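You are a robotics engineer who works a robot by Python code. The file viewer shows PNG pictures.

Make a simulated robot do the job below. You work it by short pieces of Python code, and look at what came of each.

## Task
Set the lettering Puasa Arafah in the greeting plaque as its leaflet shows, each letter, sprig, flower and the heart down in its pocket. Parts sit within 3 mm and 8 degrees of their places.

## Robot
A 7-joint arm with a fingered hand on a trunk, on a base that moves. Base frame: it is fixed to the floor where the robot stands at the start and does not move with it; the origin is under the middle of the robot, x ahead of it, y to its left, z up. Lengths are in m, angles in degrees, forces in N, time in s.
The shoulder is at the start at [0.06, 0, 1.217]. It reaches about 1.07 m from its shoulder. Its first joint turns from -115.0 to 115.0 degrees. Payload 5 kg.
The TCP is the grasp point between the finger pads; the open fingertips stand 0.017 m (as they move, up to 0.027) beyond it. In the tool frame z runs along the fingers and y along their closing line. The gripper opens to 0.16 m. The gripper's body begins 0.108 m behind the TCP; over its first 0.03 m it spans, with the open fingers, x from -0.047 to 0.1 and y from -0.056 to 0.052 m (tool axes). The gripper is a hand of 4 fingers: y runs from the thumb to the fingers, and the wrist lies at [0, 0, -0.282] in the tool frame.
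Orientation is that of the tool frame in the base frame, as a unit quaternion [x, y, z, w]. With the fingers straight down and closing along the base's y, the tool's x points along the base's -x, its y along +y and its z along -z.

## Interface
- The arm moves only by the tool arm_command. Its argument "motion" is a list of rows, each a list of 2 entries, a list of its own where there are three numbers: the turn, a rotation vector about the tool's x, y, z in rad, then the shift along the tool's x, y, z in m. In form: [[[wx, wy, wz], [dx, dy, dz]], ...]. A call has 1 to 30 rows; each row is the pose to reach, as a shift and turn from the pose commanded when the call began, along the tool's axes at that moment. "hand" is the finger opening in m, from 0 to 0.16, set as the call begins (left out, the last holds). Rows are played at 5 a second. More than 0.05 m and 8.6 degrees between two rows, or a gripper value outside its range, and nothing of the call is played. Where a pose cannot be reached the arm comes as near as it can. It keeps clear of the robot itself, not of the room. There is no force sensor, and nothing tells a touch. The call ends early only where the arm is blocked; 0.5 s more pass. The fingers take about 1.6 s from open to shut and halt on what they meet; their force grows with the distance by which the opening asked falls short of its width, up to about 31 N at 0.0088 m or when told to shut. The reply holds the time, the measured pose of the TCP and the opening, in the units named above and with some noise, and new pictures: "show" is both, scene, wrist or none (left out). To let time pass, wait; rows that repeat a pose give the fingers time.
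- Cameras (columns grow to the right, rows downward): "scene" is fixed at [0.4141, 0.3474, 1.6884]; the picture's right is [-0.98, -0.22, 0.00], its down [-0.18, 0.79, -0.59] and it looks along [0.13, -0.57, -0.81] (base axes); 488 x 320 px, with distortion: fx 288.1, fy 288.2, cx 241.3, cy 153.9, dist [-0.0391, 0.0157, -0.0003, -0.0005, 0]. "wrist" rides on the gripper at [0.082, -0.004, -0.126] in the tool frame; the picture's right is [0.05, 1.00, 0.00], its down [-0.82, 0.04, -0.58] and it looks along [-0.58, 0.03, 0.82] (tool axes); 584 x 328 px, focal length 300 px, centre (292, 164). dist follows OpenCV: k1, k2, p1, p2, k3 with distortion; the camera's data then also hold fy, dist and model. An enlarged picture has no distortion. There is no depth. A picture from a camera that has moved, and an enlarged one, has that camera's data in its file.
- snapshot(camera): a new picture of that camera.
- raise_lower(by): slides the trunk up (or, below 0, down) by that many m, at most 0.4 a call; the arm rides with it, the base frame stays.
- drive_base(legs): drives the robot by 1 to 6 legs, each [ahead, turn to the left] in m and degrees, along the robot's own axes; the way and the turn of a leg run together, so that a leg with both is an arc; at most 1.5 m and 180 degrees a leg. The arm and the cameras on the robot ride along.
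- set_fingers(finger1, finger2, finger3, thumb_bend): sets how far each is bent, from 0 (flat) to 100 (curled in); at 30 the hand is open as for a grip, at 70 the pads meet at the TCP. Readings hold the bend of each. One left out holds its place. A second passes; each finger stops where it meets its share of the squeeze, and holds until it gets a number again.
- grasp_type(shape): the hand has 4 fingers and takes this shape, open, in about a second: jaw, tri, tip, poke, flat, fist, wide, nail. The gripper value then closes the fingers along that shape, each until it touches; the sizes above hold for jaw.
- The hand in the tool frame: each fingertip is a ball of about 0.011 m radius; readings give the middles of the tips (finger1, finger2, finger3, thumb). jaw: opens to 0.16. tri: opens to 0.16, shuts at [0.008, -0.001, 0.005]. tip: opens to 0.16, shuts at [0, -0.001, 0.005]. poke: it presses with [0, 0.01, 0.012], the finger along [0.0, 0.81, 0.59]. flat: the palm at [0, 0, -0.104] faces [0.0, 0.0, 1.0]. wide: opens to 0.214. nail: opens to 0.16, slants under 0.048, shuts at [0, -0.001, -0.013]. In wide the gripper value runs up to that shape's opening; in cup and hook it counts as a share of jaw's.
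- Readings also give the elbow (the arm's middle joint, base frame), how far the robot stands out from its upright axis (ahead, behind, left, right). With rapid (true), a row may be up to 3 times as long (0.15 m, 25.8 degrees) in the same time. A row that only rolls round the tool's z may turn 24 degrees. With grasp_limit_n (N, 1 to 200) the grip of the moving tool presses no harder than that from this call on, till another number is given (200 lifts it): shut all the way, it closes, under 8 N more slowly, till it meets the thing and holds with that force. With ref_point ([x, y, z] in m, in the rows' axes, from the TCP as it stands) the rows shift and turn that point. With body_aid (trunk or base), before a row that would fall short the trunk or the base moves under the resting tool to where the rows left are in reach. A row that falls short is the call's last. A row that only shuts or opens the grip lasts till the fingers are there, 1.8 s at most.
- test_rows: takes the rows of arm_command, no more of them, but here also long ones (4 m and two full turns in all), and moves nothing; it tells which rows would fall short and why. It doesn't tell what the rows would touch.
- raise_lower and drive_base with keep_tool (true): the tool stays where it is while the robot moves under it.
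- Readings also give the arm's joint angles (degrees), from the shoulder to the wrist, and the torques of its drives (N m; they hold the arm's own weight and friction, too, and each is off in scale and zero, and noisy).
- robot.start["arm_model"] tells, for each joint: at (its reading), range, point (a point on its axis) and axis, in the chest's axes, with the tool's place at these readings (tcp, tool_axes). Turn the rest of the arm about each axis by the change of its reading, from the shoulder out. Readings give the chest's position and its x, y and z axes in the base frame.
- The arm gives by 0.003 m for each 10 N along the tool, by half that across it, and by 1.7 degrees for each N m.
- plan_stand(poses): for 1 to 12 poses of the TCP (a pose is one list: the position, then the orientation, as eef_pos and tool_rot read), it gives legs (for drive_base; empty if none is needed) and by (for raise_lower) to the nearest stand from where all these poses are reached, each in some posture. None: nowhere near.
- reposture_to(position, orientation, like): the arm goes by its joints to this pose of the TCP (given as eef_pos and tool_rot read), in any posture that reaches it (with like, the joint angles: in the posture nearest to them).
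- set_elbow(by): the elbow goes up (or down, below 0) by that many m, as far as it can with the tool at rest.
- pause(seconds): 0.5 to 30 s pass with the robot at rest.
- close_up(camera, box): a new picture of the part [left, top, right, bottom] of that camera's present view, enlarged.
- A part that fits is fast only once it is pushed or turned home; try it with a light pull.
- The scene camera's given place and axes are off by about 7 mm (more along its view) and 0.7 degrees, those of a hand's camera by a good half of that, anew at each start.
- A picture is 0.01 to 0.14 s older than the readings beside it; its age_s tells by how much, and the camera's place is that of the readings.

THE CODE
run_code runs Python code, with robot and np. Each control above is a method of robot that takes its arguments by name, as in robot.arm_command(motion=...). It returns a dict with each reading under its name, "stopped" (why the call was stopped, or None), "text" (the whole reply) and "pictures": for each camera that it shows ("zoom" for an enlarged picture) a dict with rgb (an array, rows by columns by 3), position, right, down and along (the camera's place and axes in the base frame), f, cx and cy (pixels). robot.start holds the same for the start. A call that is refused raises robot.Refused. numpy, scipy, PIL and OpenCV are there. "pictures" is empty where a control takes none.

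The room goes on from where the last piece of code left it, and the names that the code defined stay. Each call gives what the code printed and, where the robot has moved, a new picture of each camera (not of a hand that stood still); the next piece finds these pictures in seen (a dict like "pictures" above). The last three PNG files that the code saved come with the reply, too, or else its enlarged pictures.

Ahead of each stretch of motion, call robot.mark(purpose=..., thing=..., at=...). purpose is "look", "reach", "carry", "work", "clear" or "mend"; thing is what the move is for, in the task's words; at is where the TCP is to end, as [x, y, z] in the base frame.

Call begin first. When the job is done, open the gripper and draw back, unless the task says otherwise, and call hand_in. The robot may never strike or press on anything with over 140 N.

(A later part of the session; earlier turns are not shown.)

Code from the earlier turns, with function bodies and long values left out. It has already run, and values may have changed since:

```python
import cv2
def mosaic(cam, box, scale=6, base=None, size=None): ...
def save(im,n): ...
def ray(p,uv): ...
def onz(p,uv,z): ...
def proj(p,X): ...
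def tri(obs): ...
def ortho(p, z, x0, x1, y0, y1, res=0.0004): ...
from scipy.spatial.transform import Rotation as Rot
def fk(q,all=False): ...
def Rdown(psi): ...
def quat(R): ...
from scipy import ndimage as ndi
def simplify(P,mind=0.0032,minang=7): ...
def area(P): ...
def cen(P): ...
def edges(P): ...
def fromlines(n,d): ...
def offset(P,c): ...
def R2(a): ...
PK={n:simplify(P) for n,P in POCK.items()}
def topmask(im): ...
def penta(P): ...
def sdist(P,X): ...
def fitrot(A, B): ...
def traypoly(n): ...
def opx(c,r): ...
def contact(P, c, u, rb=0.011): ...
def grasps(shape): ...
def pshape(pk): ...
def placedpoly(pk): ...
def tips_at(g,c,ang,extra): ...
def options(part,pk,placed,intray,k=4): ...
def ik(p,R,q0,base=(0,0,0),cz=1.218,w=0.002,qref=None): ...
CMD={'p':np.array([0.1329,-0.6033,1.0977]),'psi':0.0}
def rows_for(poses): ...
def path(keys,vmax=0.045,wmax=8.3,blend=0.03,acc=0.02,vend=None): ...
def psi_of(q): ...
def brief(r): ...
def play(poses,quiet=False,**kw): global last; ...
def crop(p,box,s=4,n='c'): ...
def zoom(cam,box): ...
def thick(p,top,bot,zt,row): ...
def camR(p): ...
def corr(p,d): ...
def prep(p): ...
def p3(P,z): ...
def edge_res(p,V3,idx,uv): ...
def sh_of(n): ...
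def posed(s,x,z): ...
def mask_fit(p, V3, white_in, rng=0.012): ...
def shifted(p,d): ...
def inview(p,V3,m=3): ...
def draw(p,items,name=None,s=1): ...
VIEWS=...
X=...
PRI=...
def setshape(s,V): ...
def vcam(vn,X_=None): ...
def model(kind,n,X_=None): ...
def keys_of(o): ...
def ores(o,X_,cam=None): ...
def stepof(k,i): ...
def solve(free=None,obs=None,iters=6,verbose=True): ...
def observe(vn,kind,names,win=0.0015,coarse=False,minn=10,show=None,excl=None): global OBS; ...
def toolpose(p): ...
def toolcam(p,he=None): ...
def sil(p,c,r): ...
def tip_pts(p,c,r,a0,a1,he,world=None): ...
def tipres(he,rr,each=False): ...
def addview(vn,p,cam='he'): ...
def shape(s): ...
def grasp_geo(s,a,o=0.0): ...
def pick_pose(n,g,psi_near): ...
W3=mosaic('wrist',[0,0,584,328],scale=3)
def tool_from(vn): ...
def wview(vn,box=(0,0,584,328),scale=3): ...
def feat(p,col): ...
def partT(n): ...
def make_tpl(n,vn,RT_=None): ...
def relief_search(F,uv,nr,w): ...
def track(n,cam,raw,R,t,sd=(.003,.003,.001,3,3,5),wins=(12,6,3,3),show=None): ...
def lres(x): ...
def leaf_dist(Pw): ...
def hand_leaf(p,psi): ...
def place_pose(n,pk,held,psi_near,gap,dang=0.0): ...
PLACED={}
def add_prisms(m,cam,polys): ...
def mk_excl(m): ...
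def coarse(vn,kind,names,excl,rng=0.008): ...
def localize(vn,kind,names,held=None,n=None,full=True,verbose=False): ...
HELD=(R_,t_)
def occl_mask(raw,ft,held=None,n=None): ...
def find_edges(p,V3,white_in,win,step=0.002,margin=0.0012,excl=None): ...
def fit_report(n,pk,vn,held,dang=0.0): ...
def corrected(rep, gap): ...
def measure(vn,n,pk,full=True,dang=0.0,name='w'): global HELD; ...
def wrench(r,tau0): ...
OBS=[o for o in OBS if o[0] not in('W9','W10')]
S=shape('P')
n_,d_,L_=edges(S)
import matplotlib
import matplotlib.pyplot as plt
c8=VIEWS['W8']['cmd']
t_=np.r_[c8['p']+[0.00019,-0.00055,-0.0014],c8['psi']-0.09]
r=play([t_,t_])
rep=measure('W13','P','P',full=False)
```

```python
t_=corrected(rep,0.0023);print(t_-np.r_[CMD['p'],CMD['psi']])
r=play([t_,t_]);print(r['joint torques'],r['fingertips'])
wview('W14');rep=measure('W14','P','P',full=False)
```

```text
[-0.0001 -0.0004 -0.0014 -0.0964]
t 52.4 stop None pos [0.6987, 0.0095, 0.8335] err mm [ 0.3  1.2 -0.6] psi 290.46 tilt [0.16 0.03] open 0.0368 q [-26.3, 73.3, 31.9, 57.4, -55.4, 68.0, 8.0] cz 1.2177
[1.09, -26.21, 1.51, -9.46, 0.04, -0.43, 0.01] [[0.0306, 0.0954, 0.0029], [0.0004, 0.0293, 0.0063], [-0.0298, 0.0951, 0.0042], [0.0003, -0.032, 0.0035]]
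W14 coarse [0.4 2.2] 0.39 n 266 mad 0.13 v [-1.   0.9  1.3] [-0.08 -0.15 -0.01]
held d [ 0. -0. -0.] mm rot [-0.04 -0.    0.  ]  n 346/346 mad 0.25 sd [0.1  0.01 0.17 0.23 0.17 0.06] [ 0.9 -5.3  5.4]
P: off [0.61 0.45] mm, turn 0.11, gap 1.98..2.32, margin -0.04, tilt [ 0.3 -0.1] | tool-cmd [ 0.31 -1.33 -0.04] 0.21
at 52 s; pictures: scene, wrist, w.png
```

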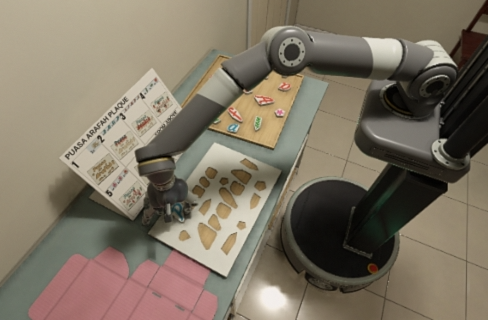

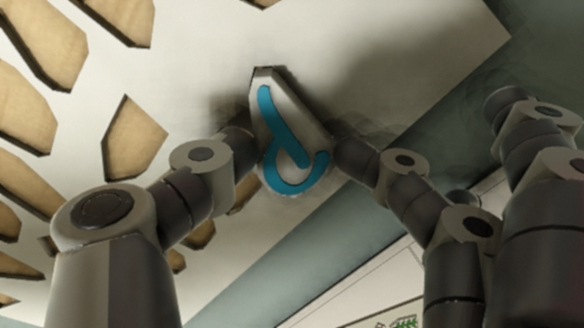

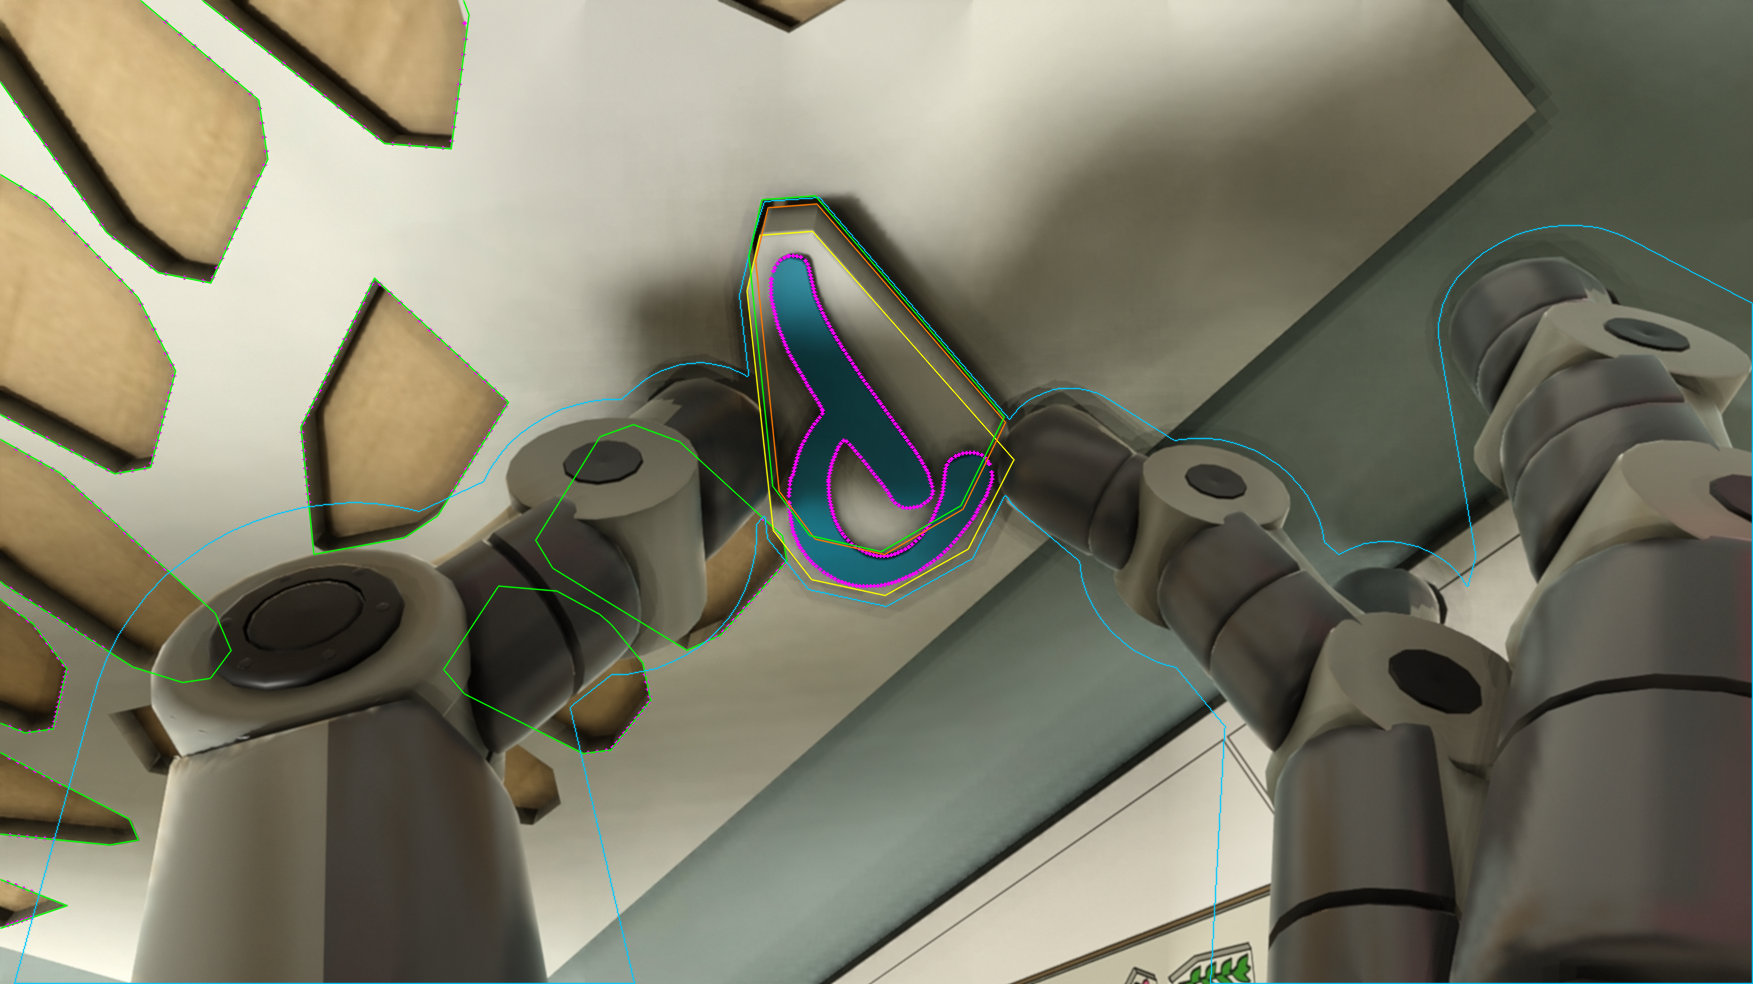

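```python
t_=corrected(rep,0.0024);print(t_-np.r_[CMD['p'],CMD['psi']])
r=play([t_,t_]);print(r['joint torques'],r['fingertips'])
wview('W15');rep=measure('W15','P','P',full=False)
```

```text
[-0.0006 -0.0005  0.0003 -0.1116]
t 52.9 stop None pos [0.698, 0.0081, 0.8344] err mm [0.2 0.2 0. ] psi 289.79 tilt [0.23 0.12] open 0.0368 q [-26.2, 73.1, 31.9, 57.8, -55.3, 67.8, 8.6] cz 1.2177
[0.66, -26.7, 2.17, -8.92, 0.25, -0.52, 0.18] [[0.0306, 0.0954, 0.0029], [0.0004, 0.0293, 0.0063], [-0.0298, 0.0951, 0.0042], [0.0003, -0.032, 0.0035]]
W15 coarse [-1.4  2.2] 0.39 n 274 mad 0.13 v [-0.1  1.1  1.7] [-0.16 -0.04  0.08]
held d [-0.02  0.02  0.04] mm rot [-0.01 -0.03 -0.01]  n 346/346 mad 0.23 sd [0.1  0.01 0.17 0.23 0.17 0.06] [ 0.9 -5.2  5.4]
P: off [ 0.04 -0.64] mm, turn -0.39, gap 1.85..2.19, margin -0.05, tilt [ 0.3 -0.1] | tool-cmd [ 0.34 -1.98 -0.41] -0.19
at 53 s; pictures: scene, wrist, w.png
```

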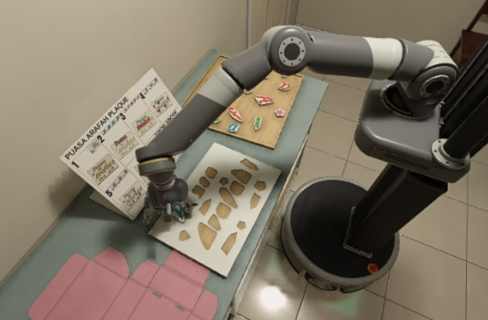

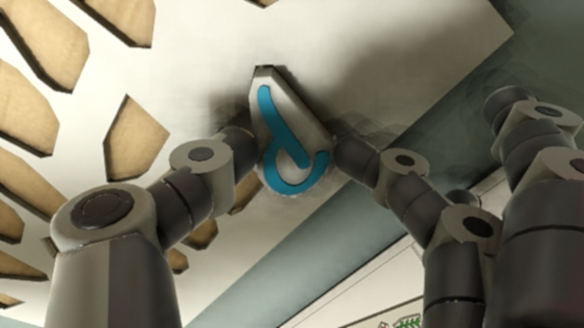

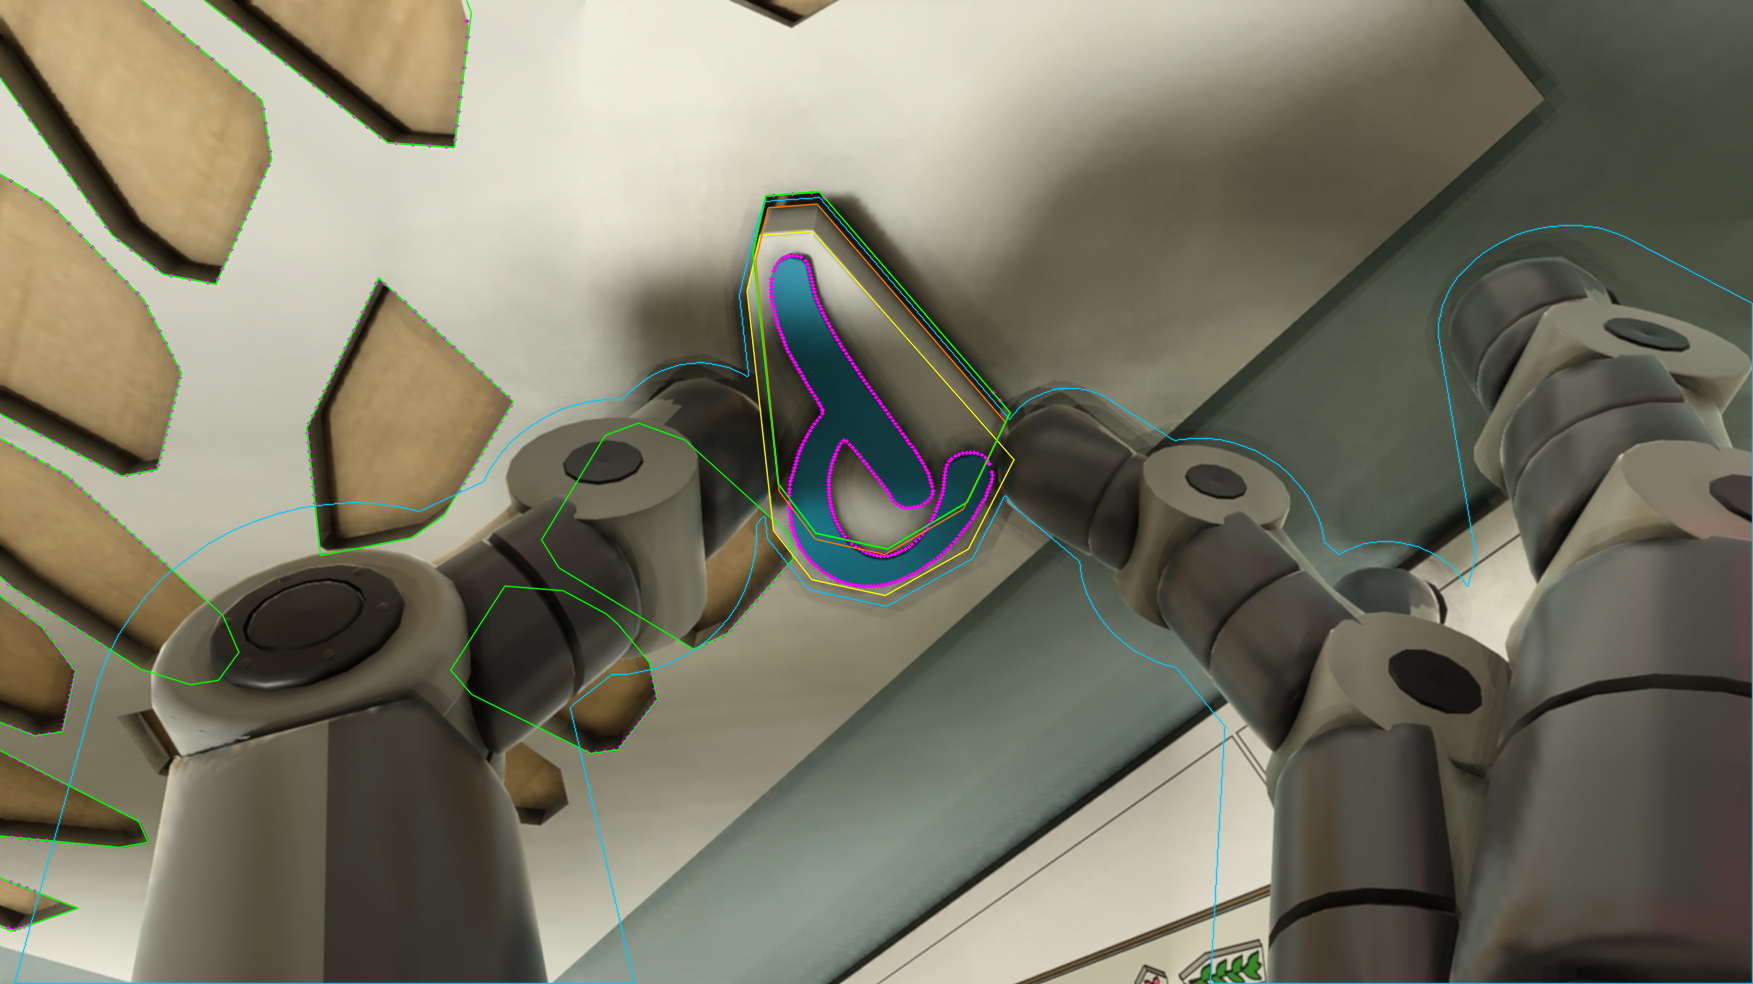

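```python
t_=np.r_[CMD['p']+[0,0.0004,0.0002],CMD['psi']+0.1]
r=play([t_,t_]);print(r['joint torques'],r['fingertips'])
wview('W16');rep=measure('W16','P','P',full=False)
```

```text
t 53.4 stop None pos [0.698, 0.0081, 0.8344] err mm [ 0.2 -0.2 -0.2] psi 289.95 tilt [ 0.09 -0.07] open 0.0368 q [-26.2, 73.1, 31.9, 57.7, -55.3, 67.8, 8.6] cz 1.2177
[0.48, -27.06, 1.8, -8.98, 0.11, -0.39, -0.12] [[0.0306, 0.0954, 0.0029], [0.0004, 0.0293, 0.0063], [-0.0298, 0.0951, 0.0042], [0.0003, -0.032, 0.0035]]
W16 coarse [-1.4  2.2] 0.39 n 276 mad 0.13 v [-0.2  1.2  1.7] [-0.16 -0.04  0.08]
held d [ 0.01  0.   -0.01] mm rot [0. 0. 0.]  n 346/346 mad 0.24 sd [0.1  0.01 0.17 0.23 0.17 0.06] [ 0.9 -5.2  5.4]
P: off [ 0.01 -0.6 ] mm, turn -0.37, gap 1.84..2.18, margin -0.01, tilt [ 0.3 -0.1] | tool-cmd [ 0.31 -2.35 -0.63] -0.27
at 53 s; pictures: scene, wrist, w.png
```

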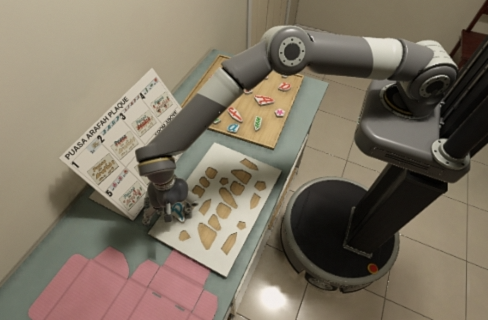

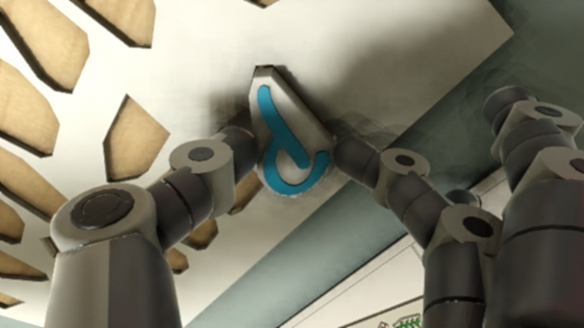

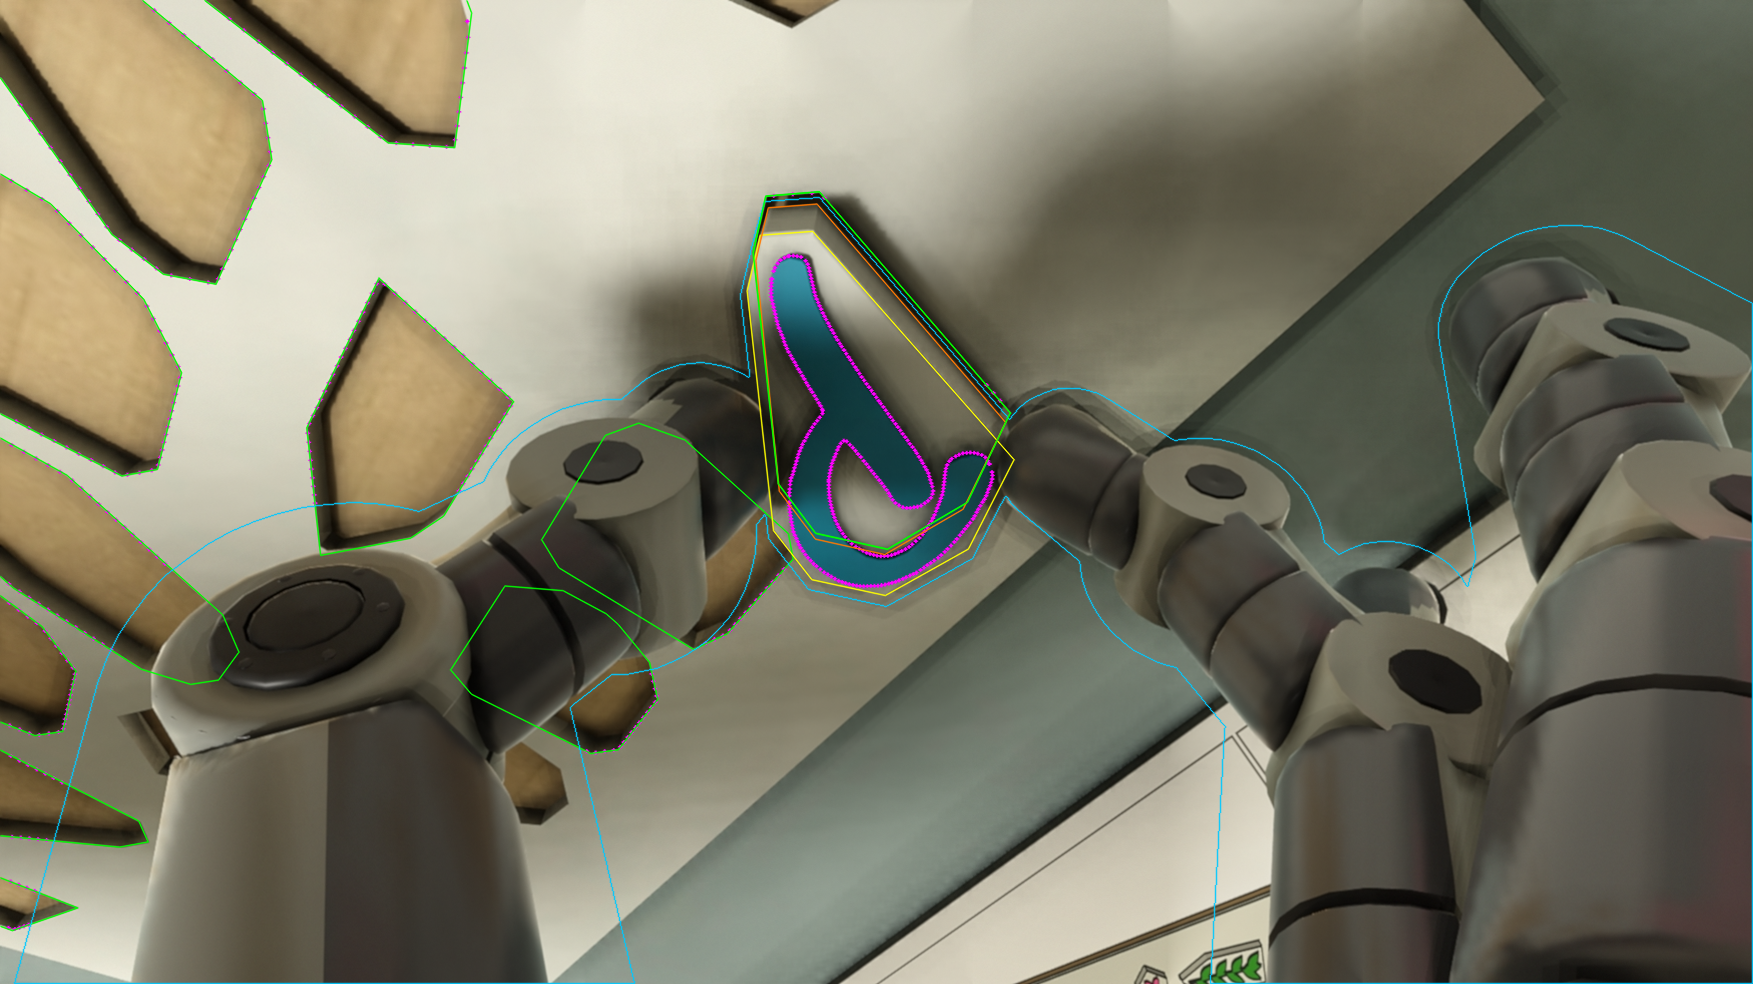

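```python
robot.mark(purpose='clear',thing='letter P',at=(CMD['p']+[0,0,0.04]).tolist())
t_=np.r_[CMD['p'],CMD['psi']]
r=play([t_,t_],hand=0.048);print(r['joint torques'],r['fingertips'],r['bend'])
def check(vn,n,pk,dang=0.0,z0=0.007,name='w',others=None):
    raw=VIEWS[vn]['p'];it=localize(vn,'pock',[k for k in PK if k not in PLACED and k!=pk],None,n,full=False) if others is None else []
    x=X['k_'+pk];R0=Rot.from_euler('z',x[2]+dang,degrees=True).as_matrix();best=None
    for z in(0.007,0.0095,0.012):
        o=track(n,vcam(vn),raw,R0,np.r_[x[:2],X['zp'][0]+z],sd=(.003,.003,.004,8,8,5))
        if best is None or o[4]>best[4]+0.02:best=o
    R_,t_,info,mm,_=best;S=shape(sh_of(n));T=p3(S,0)@R_.T+t_;h=(T[:,2]-X['zp'][0])*1000
    print('check',n,'top above plaque %.1f..%.1f mm'%(h.min(),h.max()),'off',np.round((t_[:2]-x[:2])*1000,2),info)
    draw(raw,it+[('pts',mm,(255,0,255)),('poly',proj(vcam(vn),T),(255,255,0)),('poly',proj(vcam(vn),model('pock',pk)),(0,255,0))],name)
    return h,R_,t_
wview('W17');h,_,_=check('W17','P','P')
```

```text
t 54.6 stop None pos [0.6979, 0.0082, 0.8344] err mm [ 0.1 -0.1 -0.2] psi 289.95 tilt [ 0.09 -0.07] open 0.0481 q [-26.2, 73.1, 31.9, 57.8, -55.3, 67.8, 8.6] cz 1.2177
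[0.99, -27.01, 1.87, -9.14, 0.07, -0.42, 0.03] [[0.0306, 0.0954, 0.0029], [0.0003, 0.0337, 0.0057], [-0.0298, 0.0951, 0.0042], [0.0, -0.0379, 0.0042]] [26.0, 58.0, 26.0, 58.0]
W17 coarse [-1.4  2.2] 0.39 n 245 mad 0.14 v [-0.2  1.2  1.6] [-0.14 -0.03  0.08]
check P top above plaque 8.6..9.2 mm off [0.2  0.41] d [0.2  0.41 1.86] mm rot [ 0.22  0.53 -0.06]  n 346/346 mad 0.20 sd [0.03 0.09 0.17 0.16 0.24 0.06]
at 55 s; pictures: scene, wrist, w.png
```

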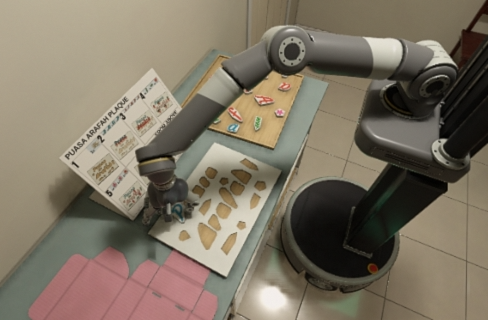

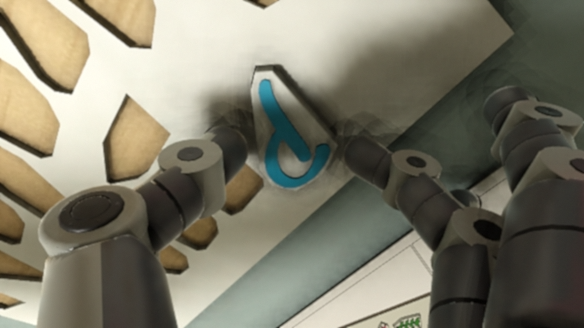

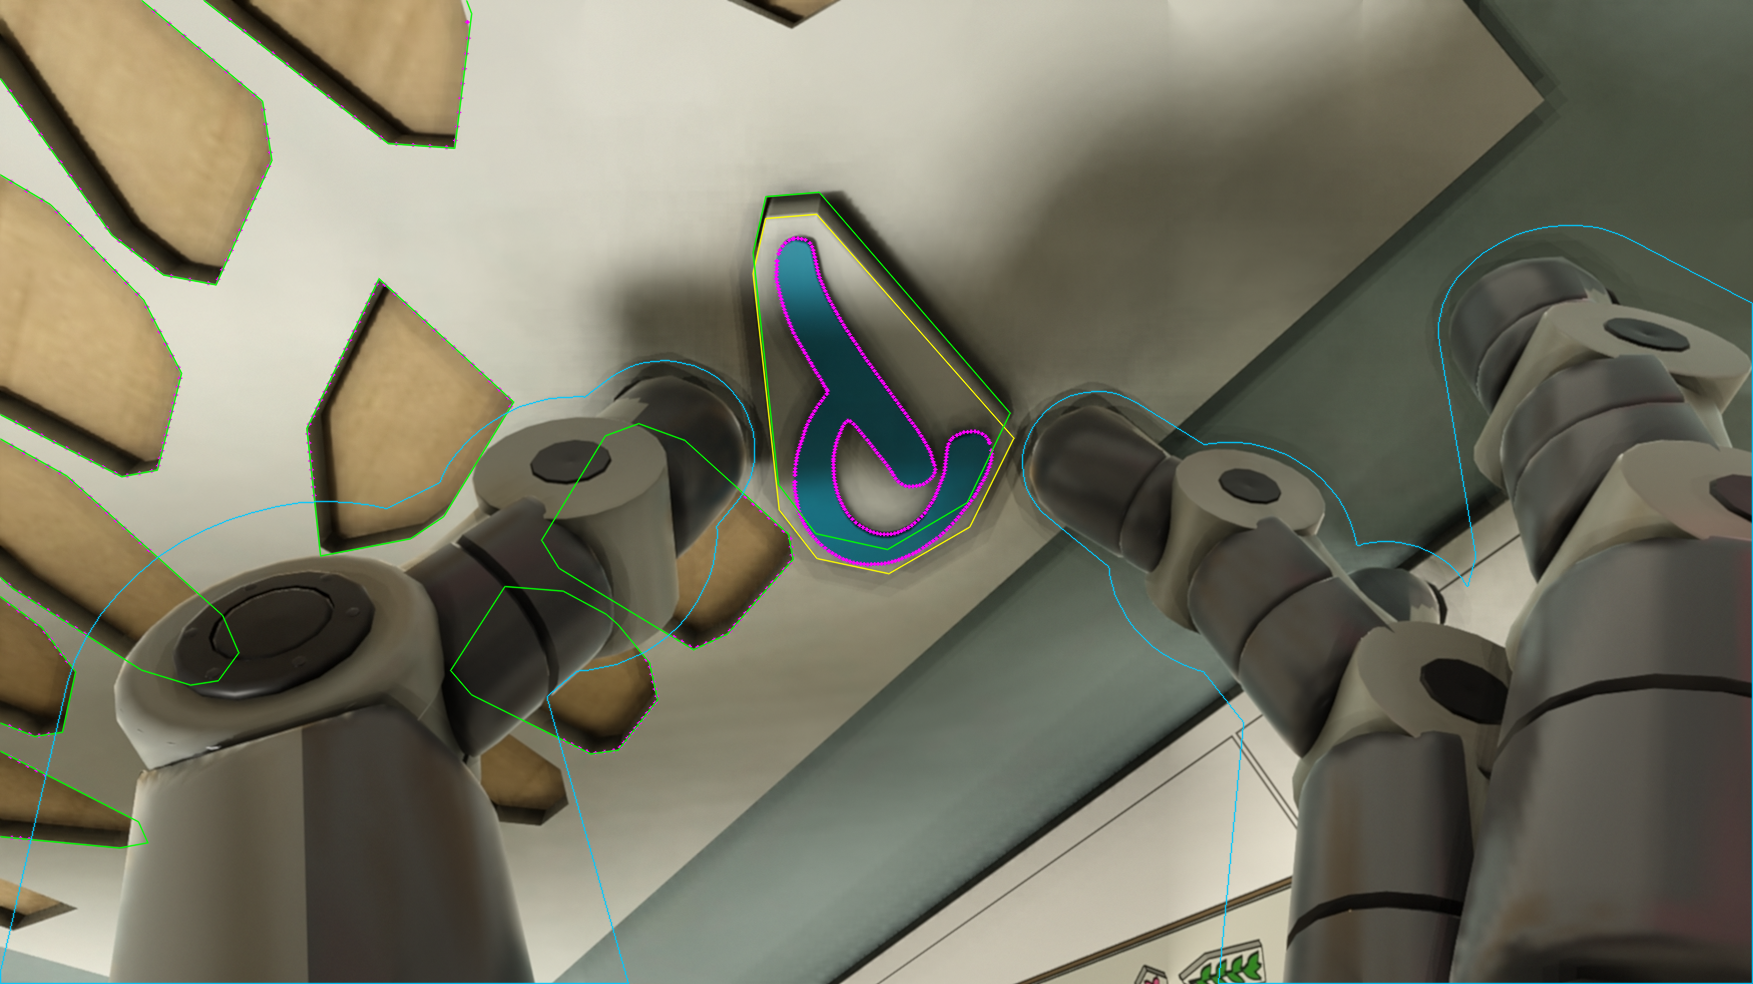

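```python
vn='W17';cam=vcam(vn);im=VIEWS[vn]['p']['rgb'].astype(np.float32)
for k in('S1','ra1','r','f'):
    V=model('pock',k);n_,d_,L_=edges(V[:,:2])
    for i in range(len(V)):
        mid=(V[i]+V[(i+1)%len(V)])/2
        if (cam['position']-mid)[:2]@(-n_[i])<0.07 or L_[i]<0.008:continue
        E=V[i]+np.outer(np.linspace(0.25,0.75,15),V[(i+1)%len(V)]-V[i]);u=proj(cam,E)
        if u.min()<5:continue
        hs=np.arange(-2,9,0.1);pr=[]
        for h in hs:
            uv=proj(cam,E-[0,0,h/1000]).astype(np.float32);pr.append(cv2.remap(im,uv[None,:,0],uv[None,:,1],cv2.INTER_LINEAR)[0].mean(0))
        pr=np.array(pr);print(k,i,np.round(u.mean(0)),np.round(pr[10::5,0]).astype(int))
z=zoom('wrist',[225,55,322,110]);z2=zoom('wrist',[90,130,187,185])
g=lambda im:(255*np.clip(im/200.,0,1)**0.6).astype(np.uint8)
save(np.vstack([cv2.resize(g(t['rgb'][:328,:580]),None,fx=2,fy=2,interpolation=cv2.INTER_CUBIC) for t in(z,z2)]),'z')
a=mosaic('scene',[160,190,215,235],scale=6);save(cv2.resize(g(a['rgb']),None,fx=3,fy=3,interpolation=cv2.INTER_CUBIC),'w')
```

```text
S1 1 [314. 495.] [193 191 147  82  72  68  63  57  51  47  43  41  36  34  37  42  50  62  85 113]
S1 2 [365. 547.] [172 171 127  73  61  58  53  49  46  42  41  53  82  98 100 102 105 109 114 118]
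r 5 [137. 255.] [221 224 163  86  85  80  71  59  48  39  32  29  24  26  37  61 129 156 162 168]
r 6 [189. 279.] [224 225 168  90  77  72  65  59  53  46  41  36  37  46  71 116 146 157 163 168]
f 6 [ 79. 630.] [138 139 119  83  77  69  64  57  49  43  37  30  36  51  67  82  94 104 112 117]
f 7 [166. 677.] [85 82 80 77 74 72 70 67 65 61 58 55 53 50 48 46 44 43 42 41]
at 55 s; pictures: z.png, w.png
```

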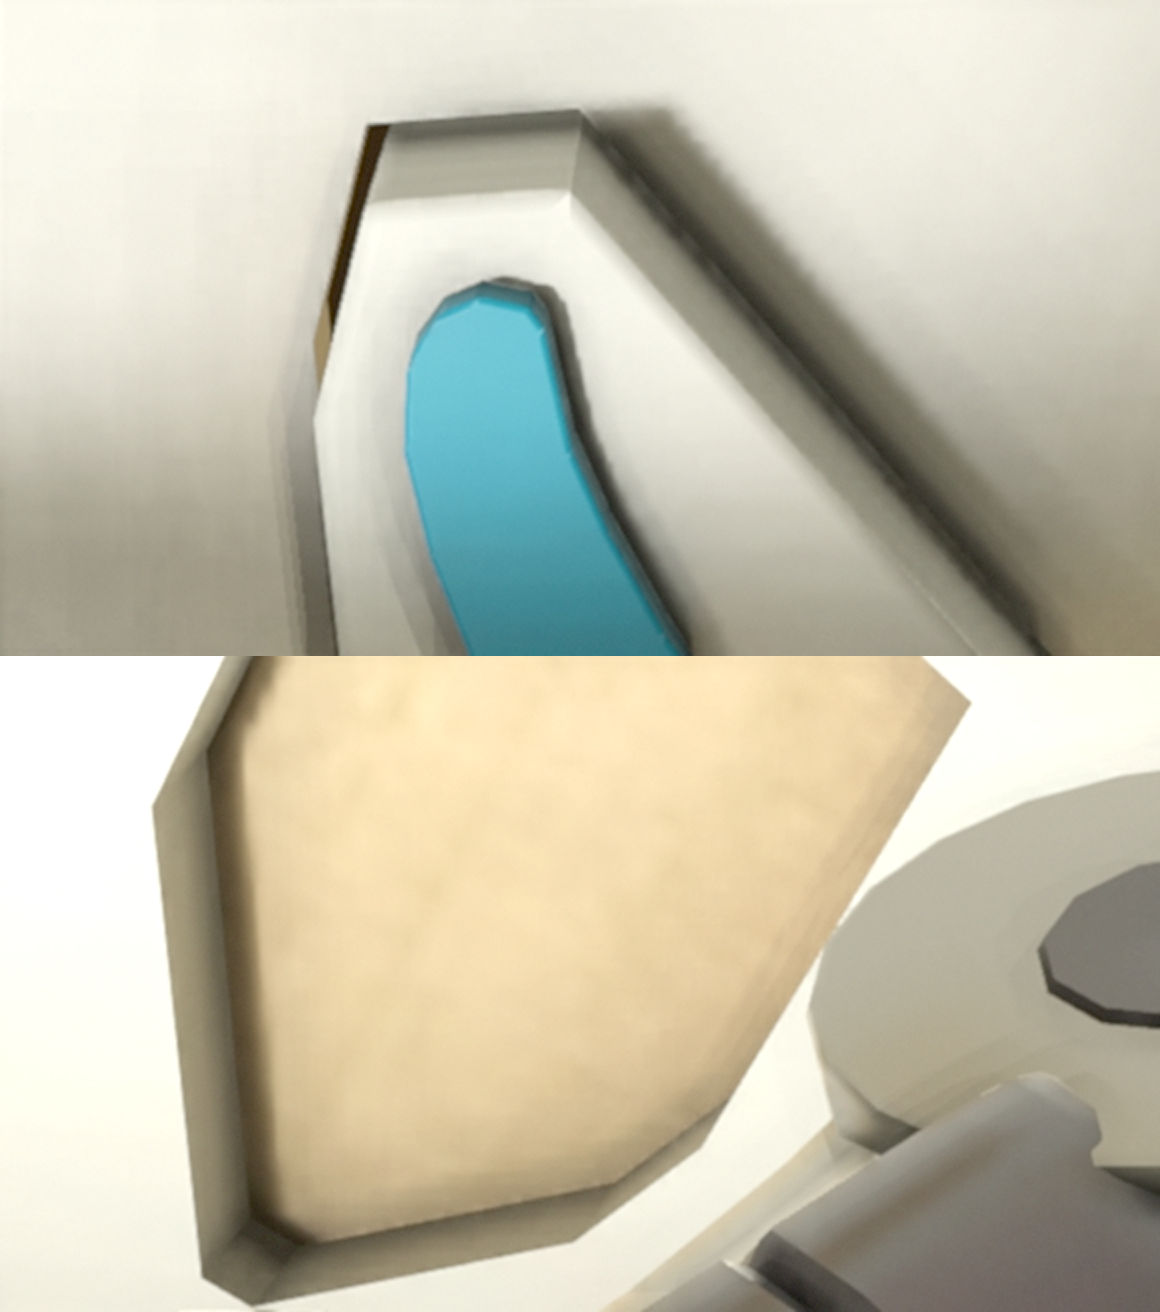

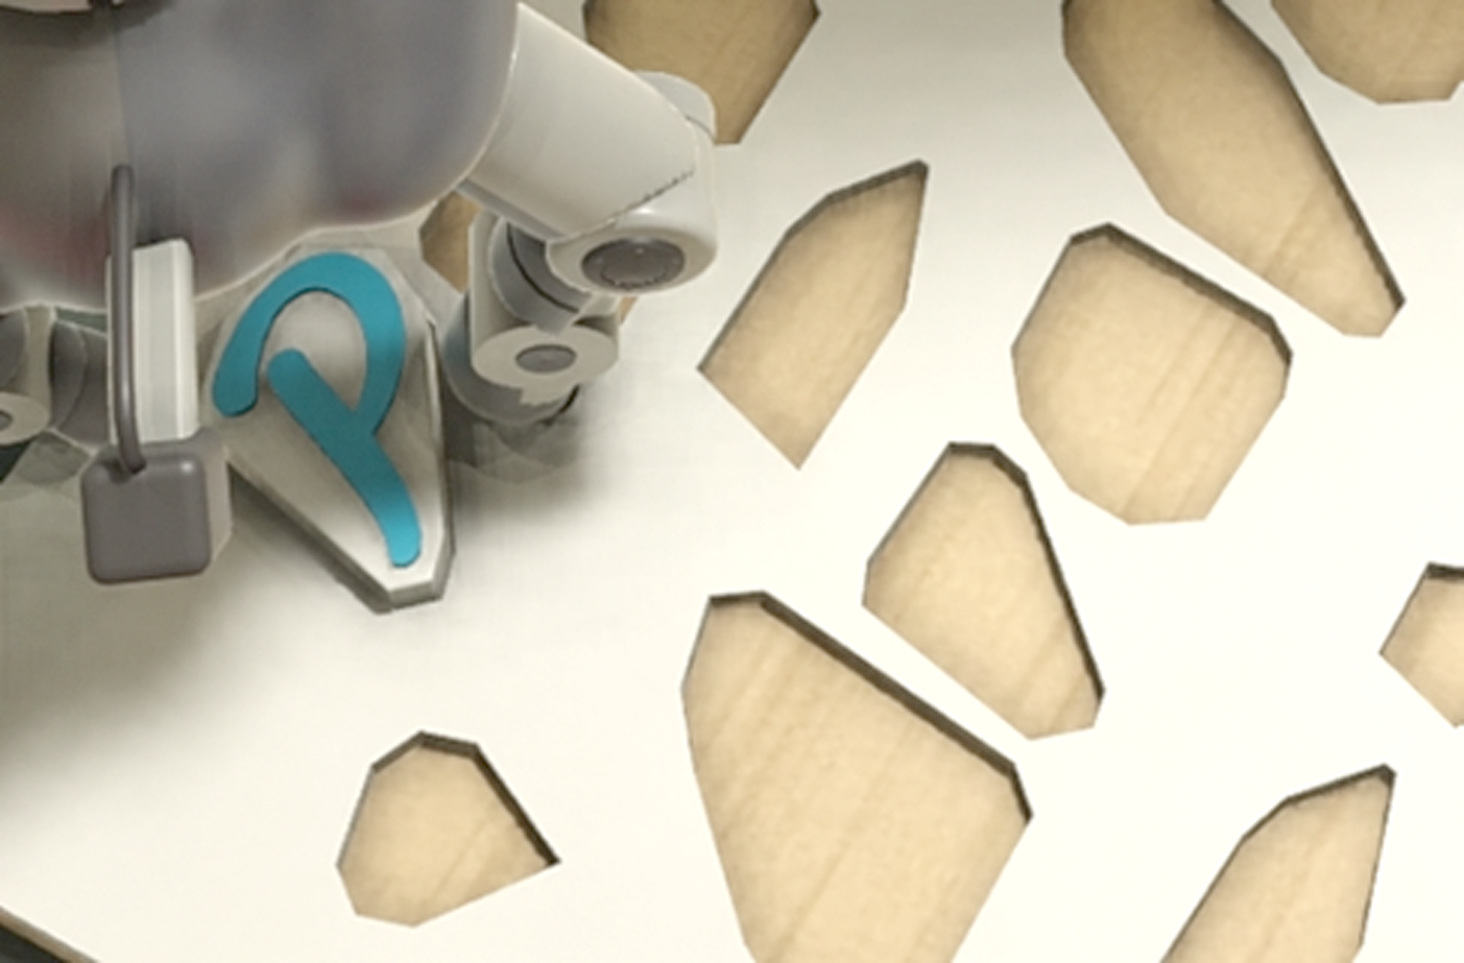

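```python
c2=corr(z2,X['he']+X['v_W17'])
print(thick(c2,(153,807),(207,750),X['zp'][0],1),thick(c2,(203,1277),(248,1220),X['zp'][0],1),thick(c2,(575,1241),(617,1182),X['zp'][0],1))
X['k']=np.array([0.0]);PRI['k']=(np.zeros(1),np.array([0.05]))
def model(kind,n,X_=None):
    X_=X_ or X
    if kind=='part':
        S=X_['s_'+sh_of(n)].reshape(-1,2);x=X_['t_'+n];return p3(S@R2(x[2]).T+x[:2],X_['zt'][0])
    if kind=='set':
        S=X_['s_'+sh_of(n)].reshape(-1,2);x=X_['q_'+n];return p3(S@R2(x[2]).T+x[:2],X_['zp'][0]+X_['hq'][0])
    S=offset(X_['s_'+pshape(n)[0]].reshape(-1,2)*(1+X_['k'][0]),X_['c'][0]);x=X_['k_'+n];return p3(S@R2(x[2]).T+x[:2],X_['zp'][0])
def keys_of(o):
    vn,kind,n=o[:3];k=[VIEWS[vn]['cam'],'b']+(['v_'+vn] if 'v_'+vn in X else [])
    if kind=='set':return k+['s_'+sh_of(n),'q_'+n,'zp','hq']
    return k+(['s_'+sh_of(n),'t_'+n,'zt'] if kind=='part' else ['s_'+pshape(n)[0],'k_'+n,'zp','c','k'])
def ores(o,X_,cam=None):
    vn,kind,n,idx,uv=o;p=cam or vcam(vn,X_);V=model(kind,n,X_)
    mmpx=np.linalg.norm(V.mean(0)-p['position'])/p['f']*1000
    r=edge_res(p,V,idx,uv)/mmpx
    return (r+(-1 if kind=='pock' else 1)*X_['b'][0])/np.hypot(0.5,0.05/mmpx)
def stepof(k,i):
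    if k[:2] in('t_','k_','q_'):return 1e-6 if i<2 else 1e-3
    return 1e-3 if k=='b' else 1e-6
OBS=[o for o in OBS if o[0] not in('W12','W14','W15','W16')]
SD=solve(iters=5);print(X['k'],SD['k'])
for vn in('W3','W4','W5'):print(vn,tool_from(vn)[0][2]-X['zt'][0]+0.012)
for vn in('W7','W8','W11','W13','W17'):print(vn,tool_from(vn)[0][2]-X['zp'][0])
for vn in VIEWS:
    ob=[o for o in OBS if o[0]==vn]
    if ob:r=np.concatenate([ores(o,X) for o in ob]);print(vn,len(r),np.round([r.mean(),np.median(np.abs(r))],2),end='; ')
```

```text
(np.float64(5.03), array([0.5, 0.5])) (np.float64(4.63), array([0.2, 0.1])) (np.float64(4.93), array([-0.8, -0.5]))
n 7381 mad 0.22
he [-3.36 -3.03  3.84] [-0.149  0.005 -0.173] sd [0.4  0.58 0.89] [0.04 0.05 0.06]
sc [4.4  0.05 5.29] [-0.024  0.114 -0.181] sd [0.91 0.82 1.39] [0.03 0.04 0.05]
zt [0.82208] [0.00098]
zp [0.81455] [0.00099]
c [0.00066] [5e-05]
b [0.25967] [0.03127]
v_Mw [ 1.02 -0.81  0.77] [0.08  0.117 0.107] sd [0.64 0.57 0.52] [0.04 0.04 0.03]
v_W1 [ 0.5  -0.41 -0.07] [0.136 0.084 0.04 ] sd [0.37 0.4  0.29] [0.05 0.04 0.03]
v_W2 [ 0.77 -0.47 -0.12] [ 0.1    0.009 -0.069] sd [0.37 0.4  0.29] [0.05 0.04 0.03]
v_W3 [-0.66  0.1  -1.37] [0.006 0.071 0.072] sd [0.35 0.33 0.3 ] [0.04 0.04 0.03]
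v_W4 [-1.01  0.71 -0.68] [0.08  0.086 0.028] sd [0.35 0.34 0.3 ] [0.04 0.04 0.04]
v_W5 [-0.88  1.4  -1.15] [ 0.164 -0.011  0.008] sd [0.36 0.35 0.31] [0.05 0.04 0.04]
v_W6 [0. 0. 0.] [0. 0. 0.] sd [0.8 0.8 0.8] [0.1 0.1 0.1]
v_W7 [-0.52 -1.06  0.48] [-0.154 -0.176 -0.057] sd [0.35 0.33 0.3 ] [0.05 0.04 0.04]
v_W8 [0.05 0.32 0.85] [-0.164 -0.044 -0.055] sd [0.35 0.33 0.3 ] [0.05 0.04 0.04]
v_W9 [0. 0. 0.] [0. 0. 0.] sd [0.8 0.8 0.8] [0.1 0.1 0.1]
v_W10 [0. 0. 0.] [0. 0. 0.] sd [0.8 0.8 0.8] [0.1 0.1 0.1]
v_W11 [-1.04 -0.07  0.67] [-0.075 -0.032 -0.076] sd [0.35 0.33 0.3 ] [0.05 0.04 0.04]
v_W12 [0. 0. 0.] [0. 0. 0.] sd [0.8 0.8 0.8] [0.1 0.1 0.1]
v_W13 [ 0.36  0.   -0.32] [-0.067 -0.087 -0.086] sd [0.35 0.33 0.3 ] [0.05 0.04 0.04]
v_W14 [0. 0. 0.] [0. 0. 0.] sd [0.8 0.8 0.8] [0.1 0.1 0.1]
v_W15 [0. 0. 0.] [0. 0. 0.] sd [0.8 0.8 0.8] [0.1 0.1 0.1]
v_W16 [0. 0. 0.] [0. 0. 0.] sd [0.8 0.8 0.8] [0.1 0.1 0.1]
v_W17 [-0.22  0.94  1.36] [-0.116 -0.017  0.078] sd [0.35 0.34 0.3 ] [0.05 0.04 0.04]
[0.0001] [0.0022]
W3 0.05497527773217291
W4 0.01941118287085274
W5 0.017912158859242123
W7 0.03660641204899984
W8 0.021536982920952075
W11 0.019298253346257677
W13 0.02110446580394043
W17 0.01945832777098533
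Mt 1071 [0.17 0.22]; Mp 1422 [-0.12  0.25]; Mw 1136 [-0.15  0.34]; W1 693 [0.04 0.21]; W2 681 [0.07 0.23]; W3 530 [-0.05  0.3 ]; W4 256 [-0.17  0.3 ]; W5 186 [-0.19  0.36]; W7 346 [0.08 0.15]; W8 271 [0.03 0.1 ]; W11 272 [0.04 0.1 ]; W13 272 [0.02 0.1 ]; W17 245 [0.06 0.11];
at 55 s; pictures: none, as the robot has not moved
```

```python
for vn,ns in (('W3',['fr','raB','heart','u']),('Mw',['u','raA','baA','h']),('W4',['heart','s'])):
    cam=vcam(vn);im=VIEWS[vn]['p']['rgb'].astype(np.float32)
    for k in ns:
        V=model('part',k);n_,d_,L_=edges(V[:,:2]);mids=(V+np.roll(V,-1,0))/2
        sc=((cam['position']-mids)[:,:2]*n_).sum(1)*(L_>0.009);i=np.argmax(sc)
        E=V[i]+np.outer(np.linspace(0.25,0.75,15),V[(i+1)%len(V)]-V[i]);hs=np.arange(-2,17.1,0.5);pr=[]
        for h in hs:
            uv=proj(cam,E-[0,0,h/1000]).astype(np.float32);pr.append(cv2.remap(im,uv[None,:,0],uv[None,:,1],cv2.INTER_LINEAR)[0].mean(0))
        pr=np.array(pr);print(vn,k,'ang %.0f'%np.degrees(np.arctan2(sc[i],cam['position'][2]-0.82)),'top',pr[:9,2].astype(int),'| 10..17:',pr[24:,2].astype(int))
a=crop(W3,[880,830,1320,984],s=4);b=crop(VIEWS['W4']['p'],[560,560,1000,800],s=4)
save((255*(np.vstack([a,b])/255.)**0.7).astype(np.uint8),'z')
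```

```text
W3 fr ang 61 top [156 193 215 212 163 106  88  85  83] | 10..17: [ 43  40  37  27  15  13  17  20  50  96 112 115 118 122 123]
W3 raB ang 57 top [173 173 173 164 134  92  67  64  64] | 10..17: [35 33 30 23 15 10 12 15 20 26 41 59 71 77 80]
W3 heart ang 38 top [135 136 136 130 112  93  80  73  73] | 10..17: [40 36 33 30 24 13  8  8  9 10 12 15 18 22 29]
W3 u ang 42 top [141 141 141 132 115  86  71  71  71] | 10..17: [49 46 35 26 28 42 55 61 64 65 65 66 67 68 70]
Mw u ang 55 top [181 186 187 181 163 135 113 104 102] | 10..17: [80 72 56 45 51 65 72 76 78 80 82 84 87 89 92]
Mw raA ang 60 top [167 181 184 178 159 134 116 110 109] | 10..17: [89 82 65 50 51 61 66 70 75 82 87 91 94 96 98]
Mw baA ang 56 top [193 194 193 182 159 130 109 101 100] | 10..17: [77 70 56 47 53 66 73 77 79 82 85 88 90 91 93]
Mw h ang 43 top [199 199 194 178 149 114  88  76  73] | 10..17: [50 46 47 57 70 78 81 83 85 87 90 92 94 95 96]
W4 heart ang 46 top [117 121 123 122 101  79  65  61  61] | 10..17: [38 33 29 24 19  8  6  8  9 12 15 20 27 37 46]
W4 s ang 26 top [139 141 134 120 101  81  67  65  65] | 10..17: [44 41 36 33 25  8  4  5  6  8  9 11 12 15 17]
at 55 s; pictures: z.png
```

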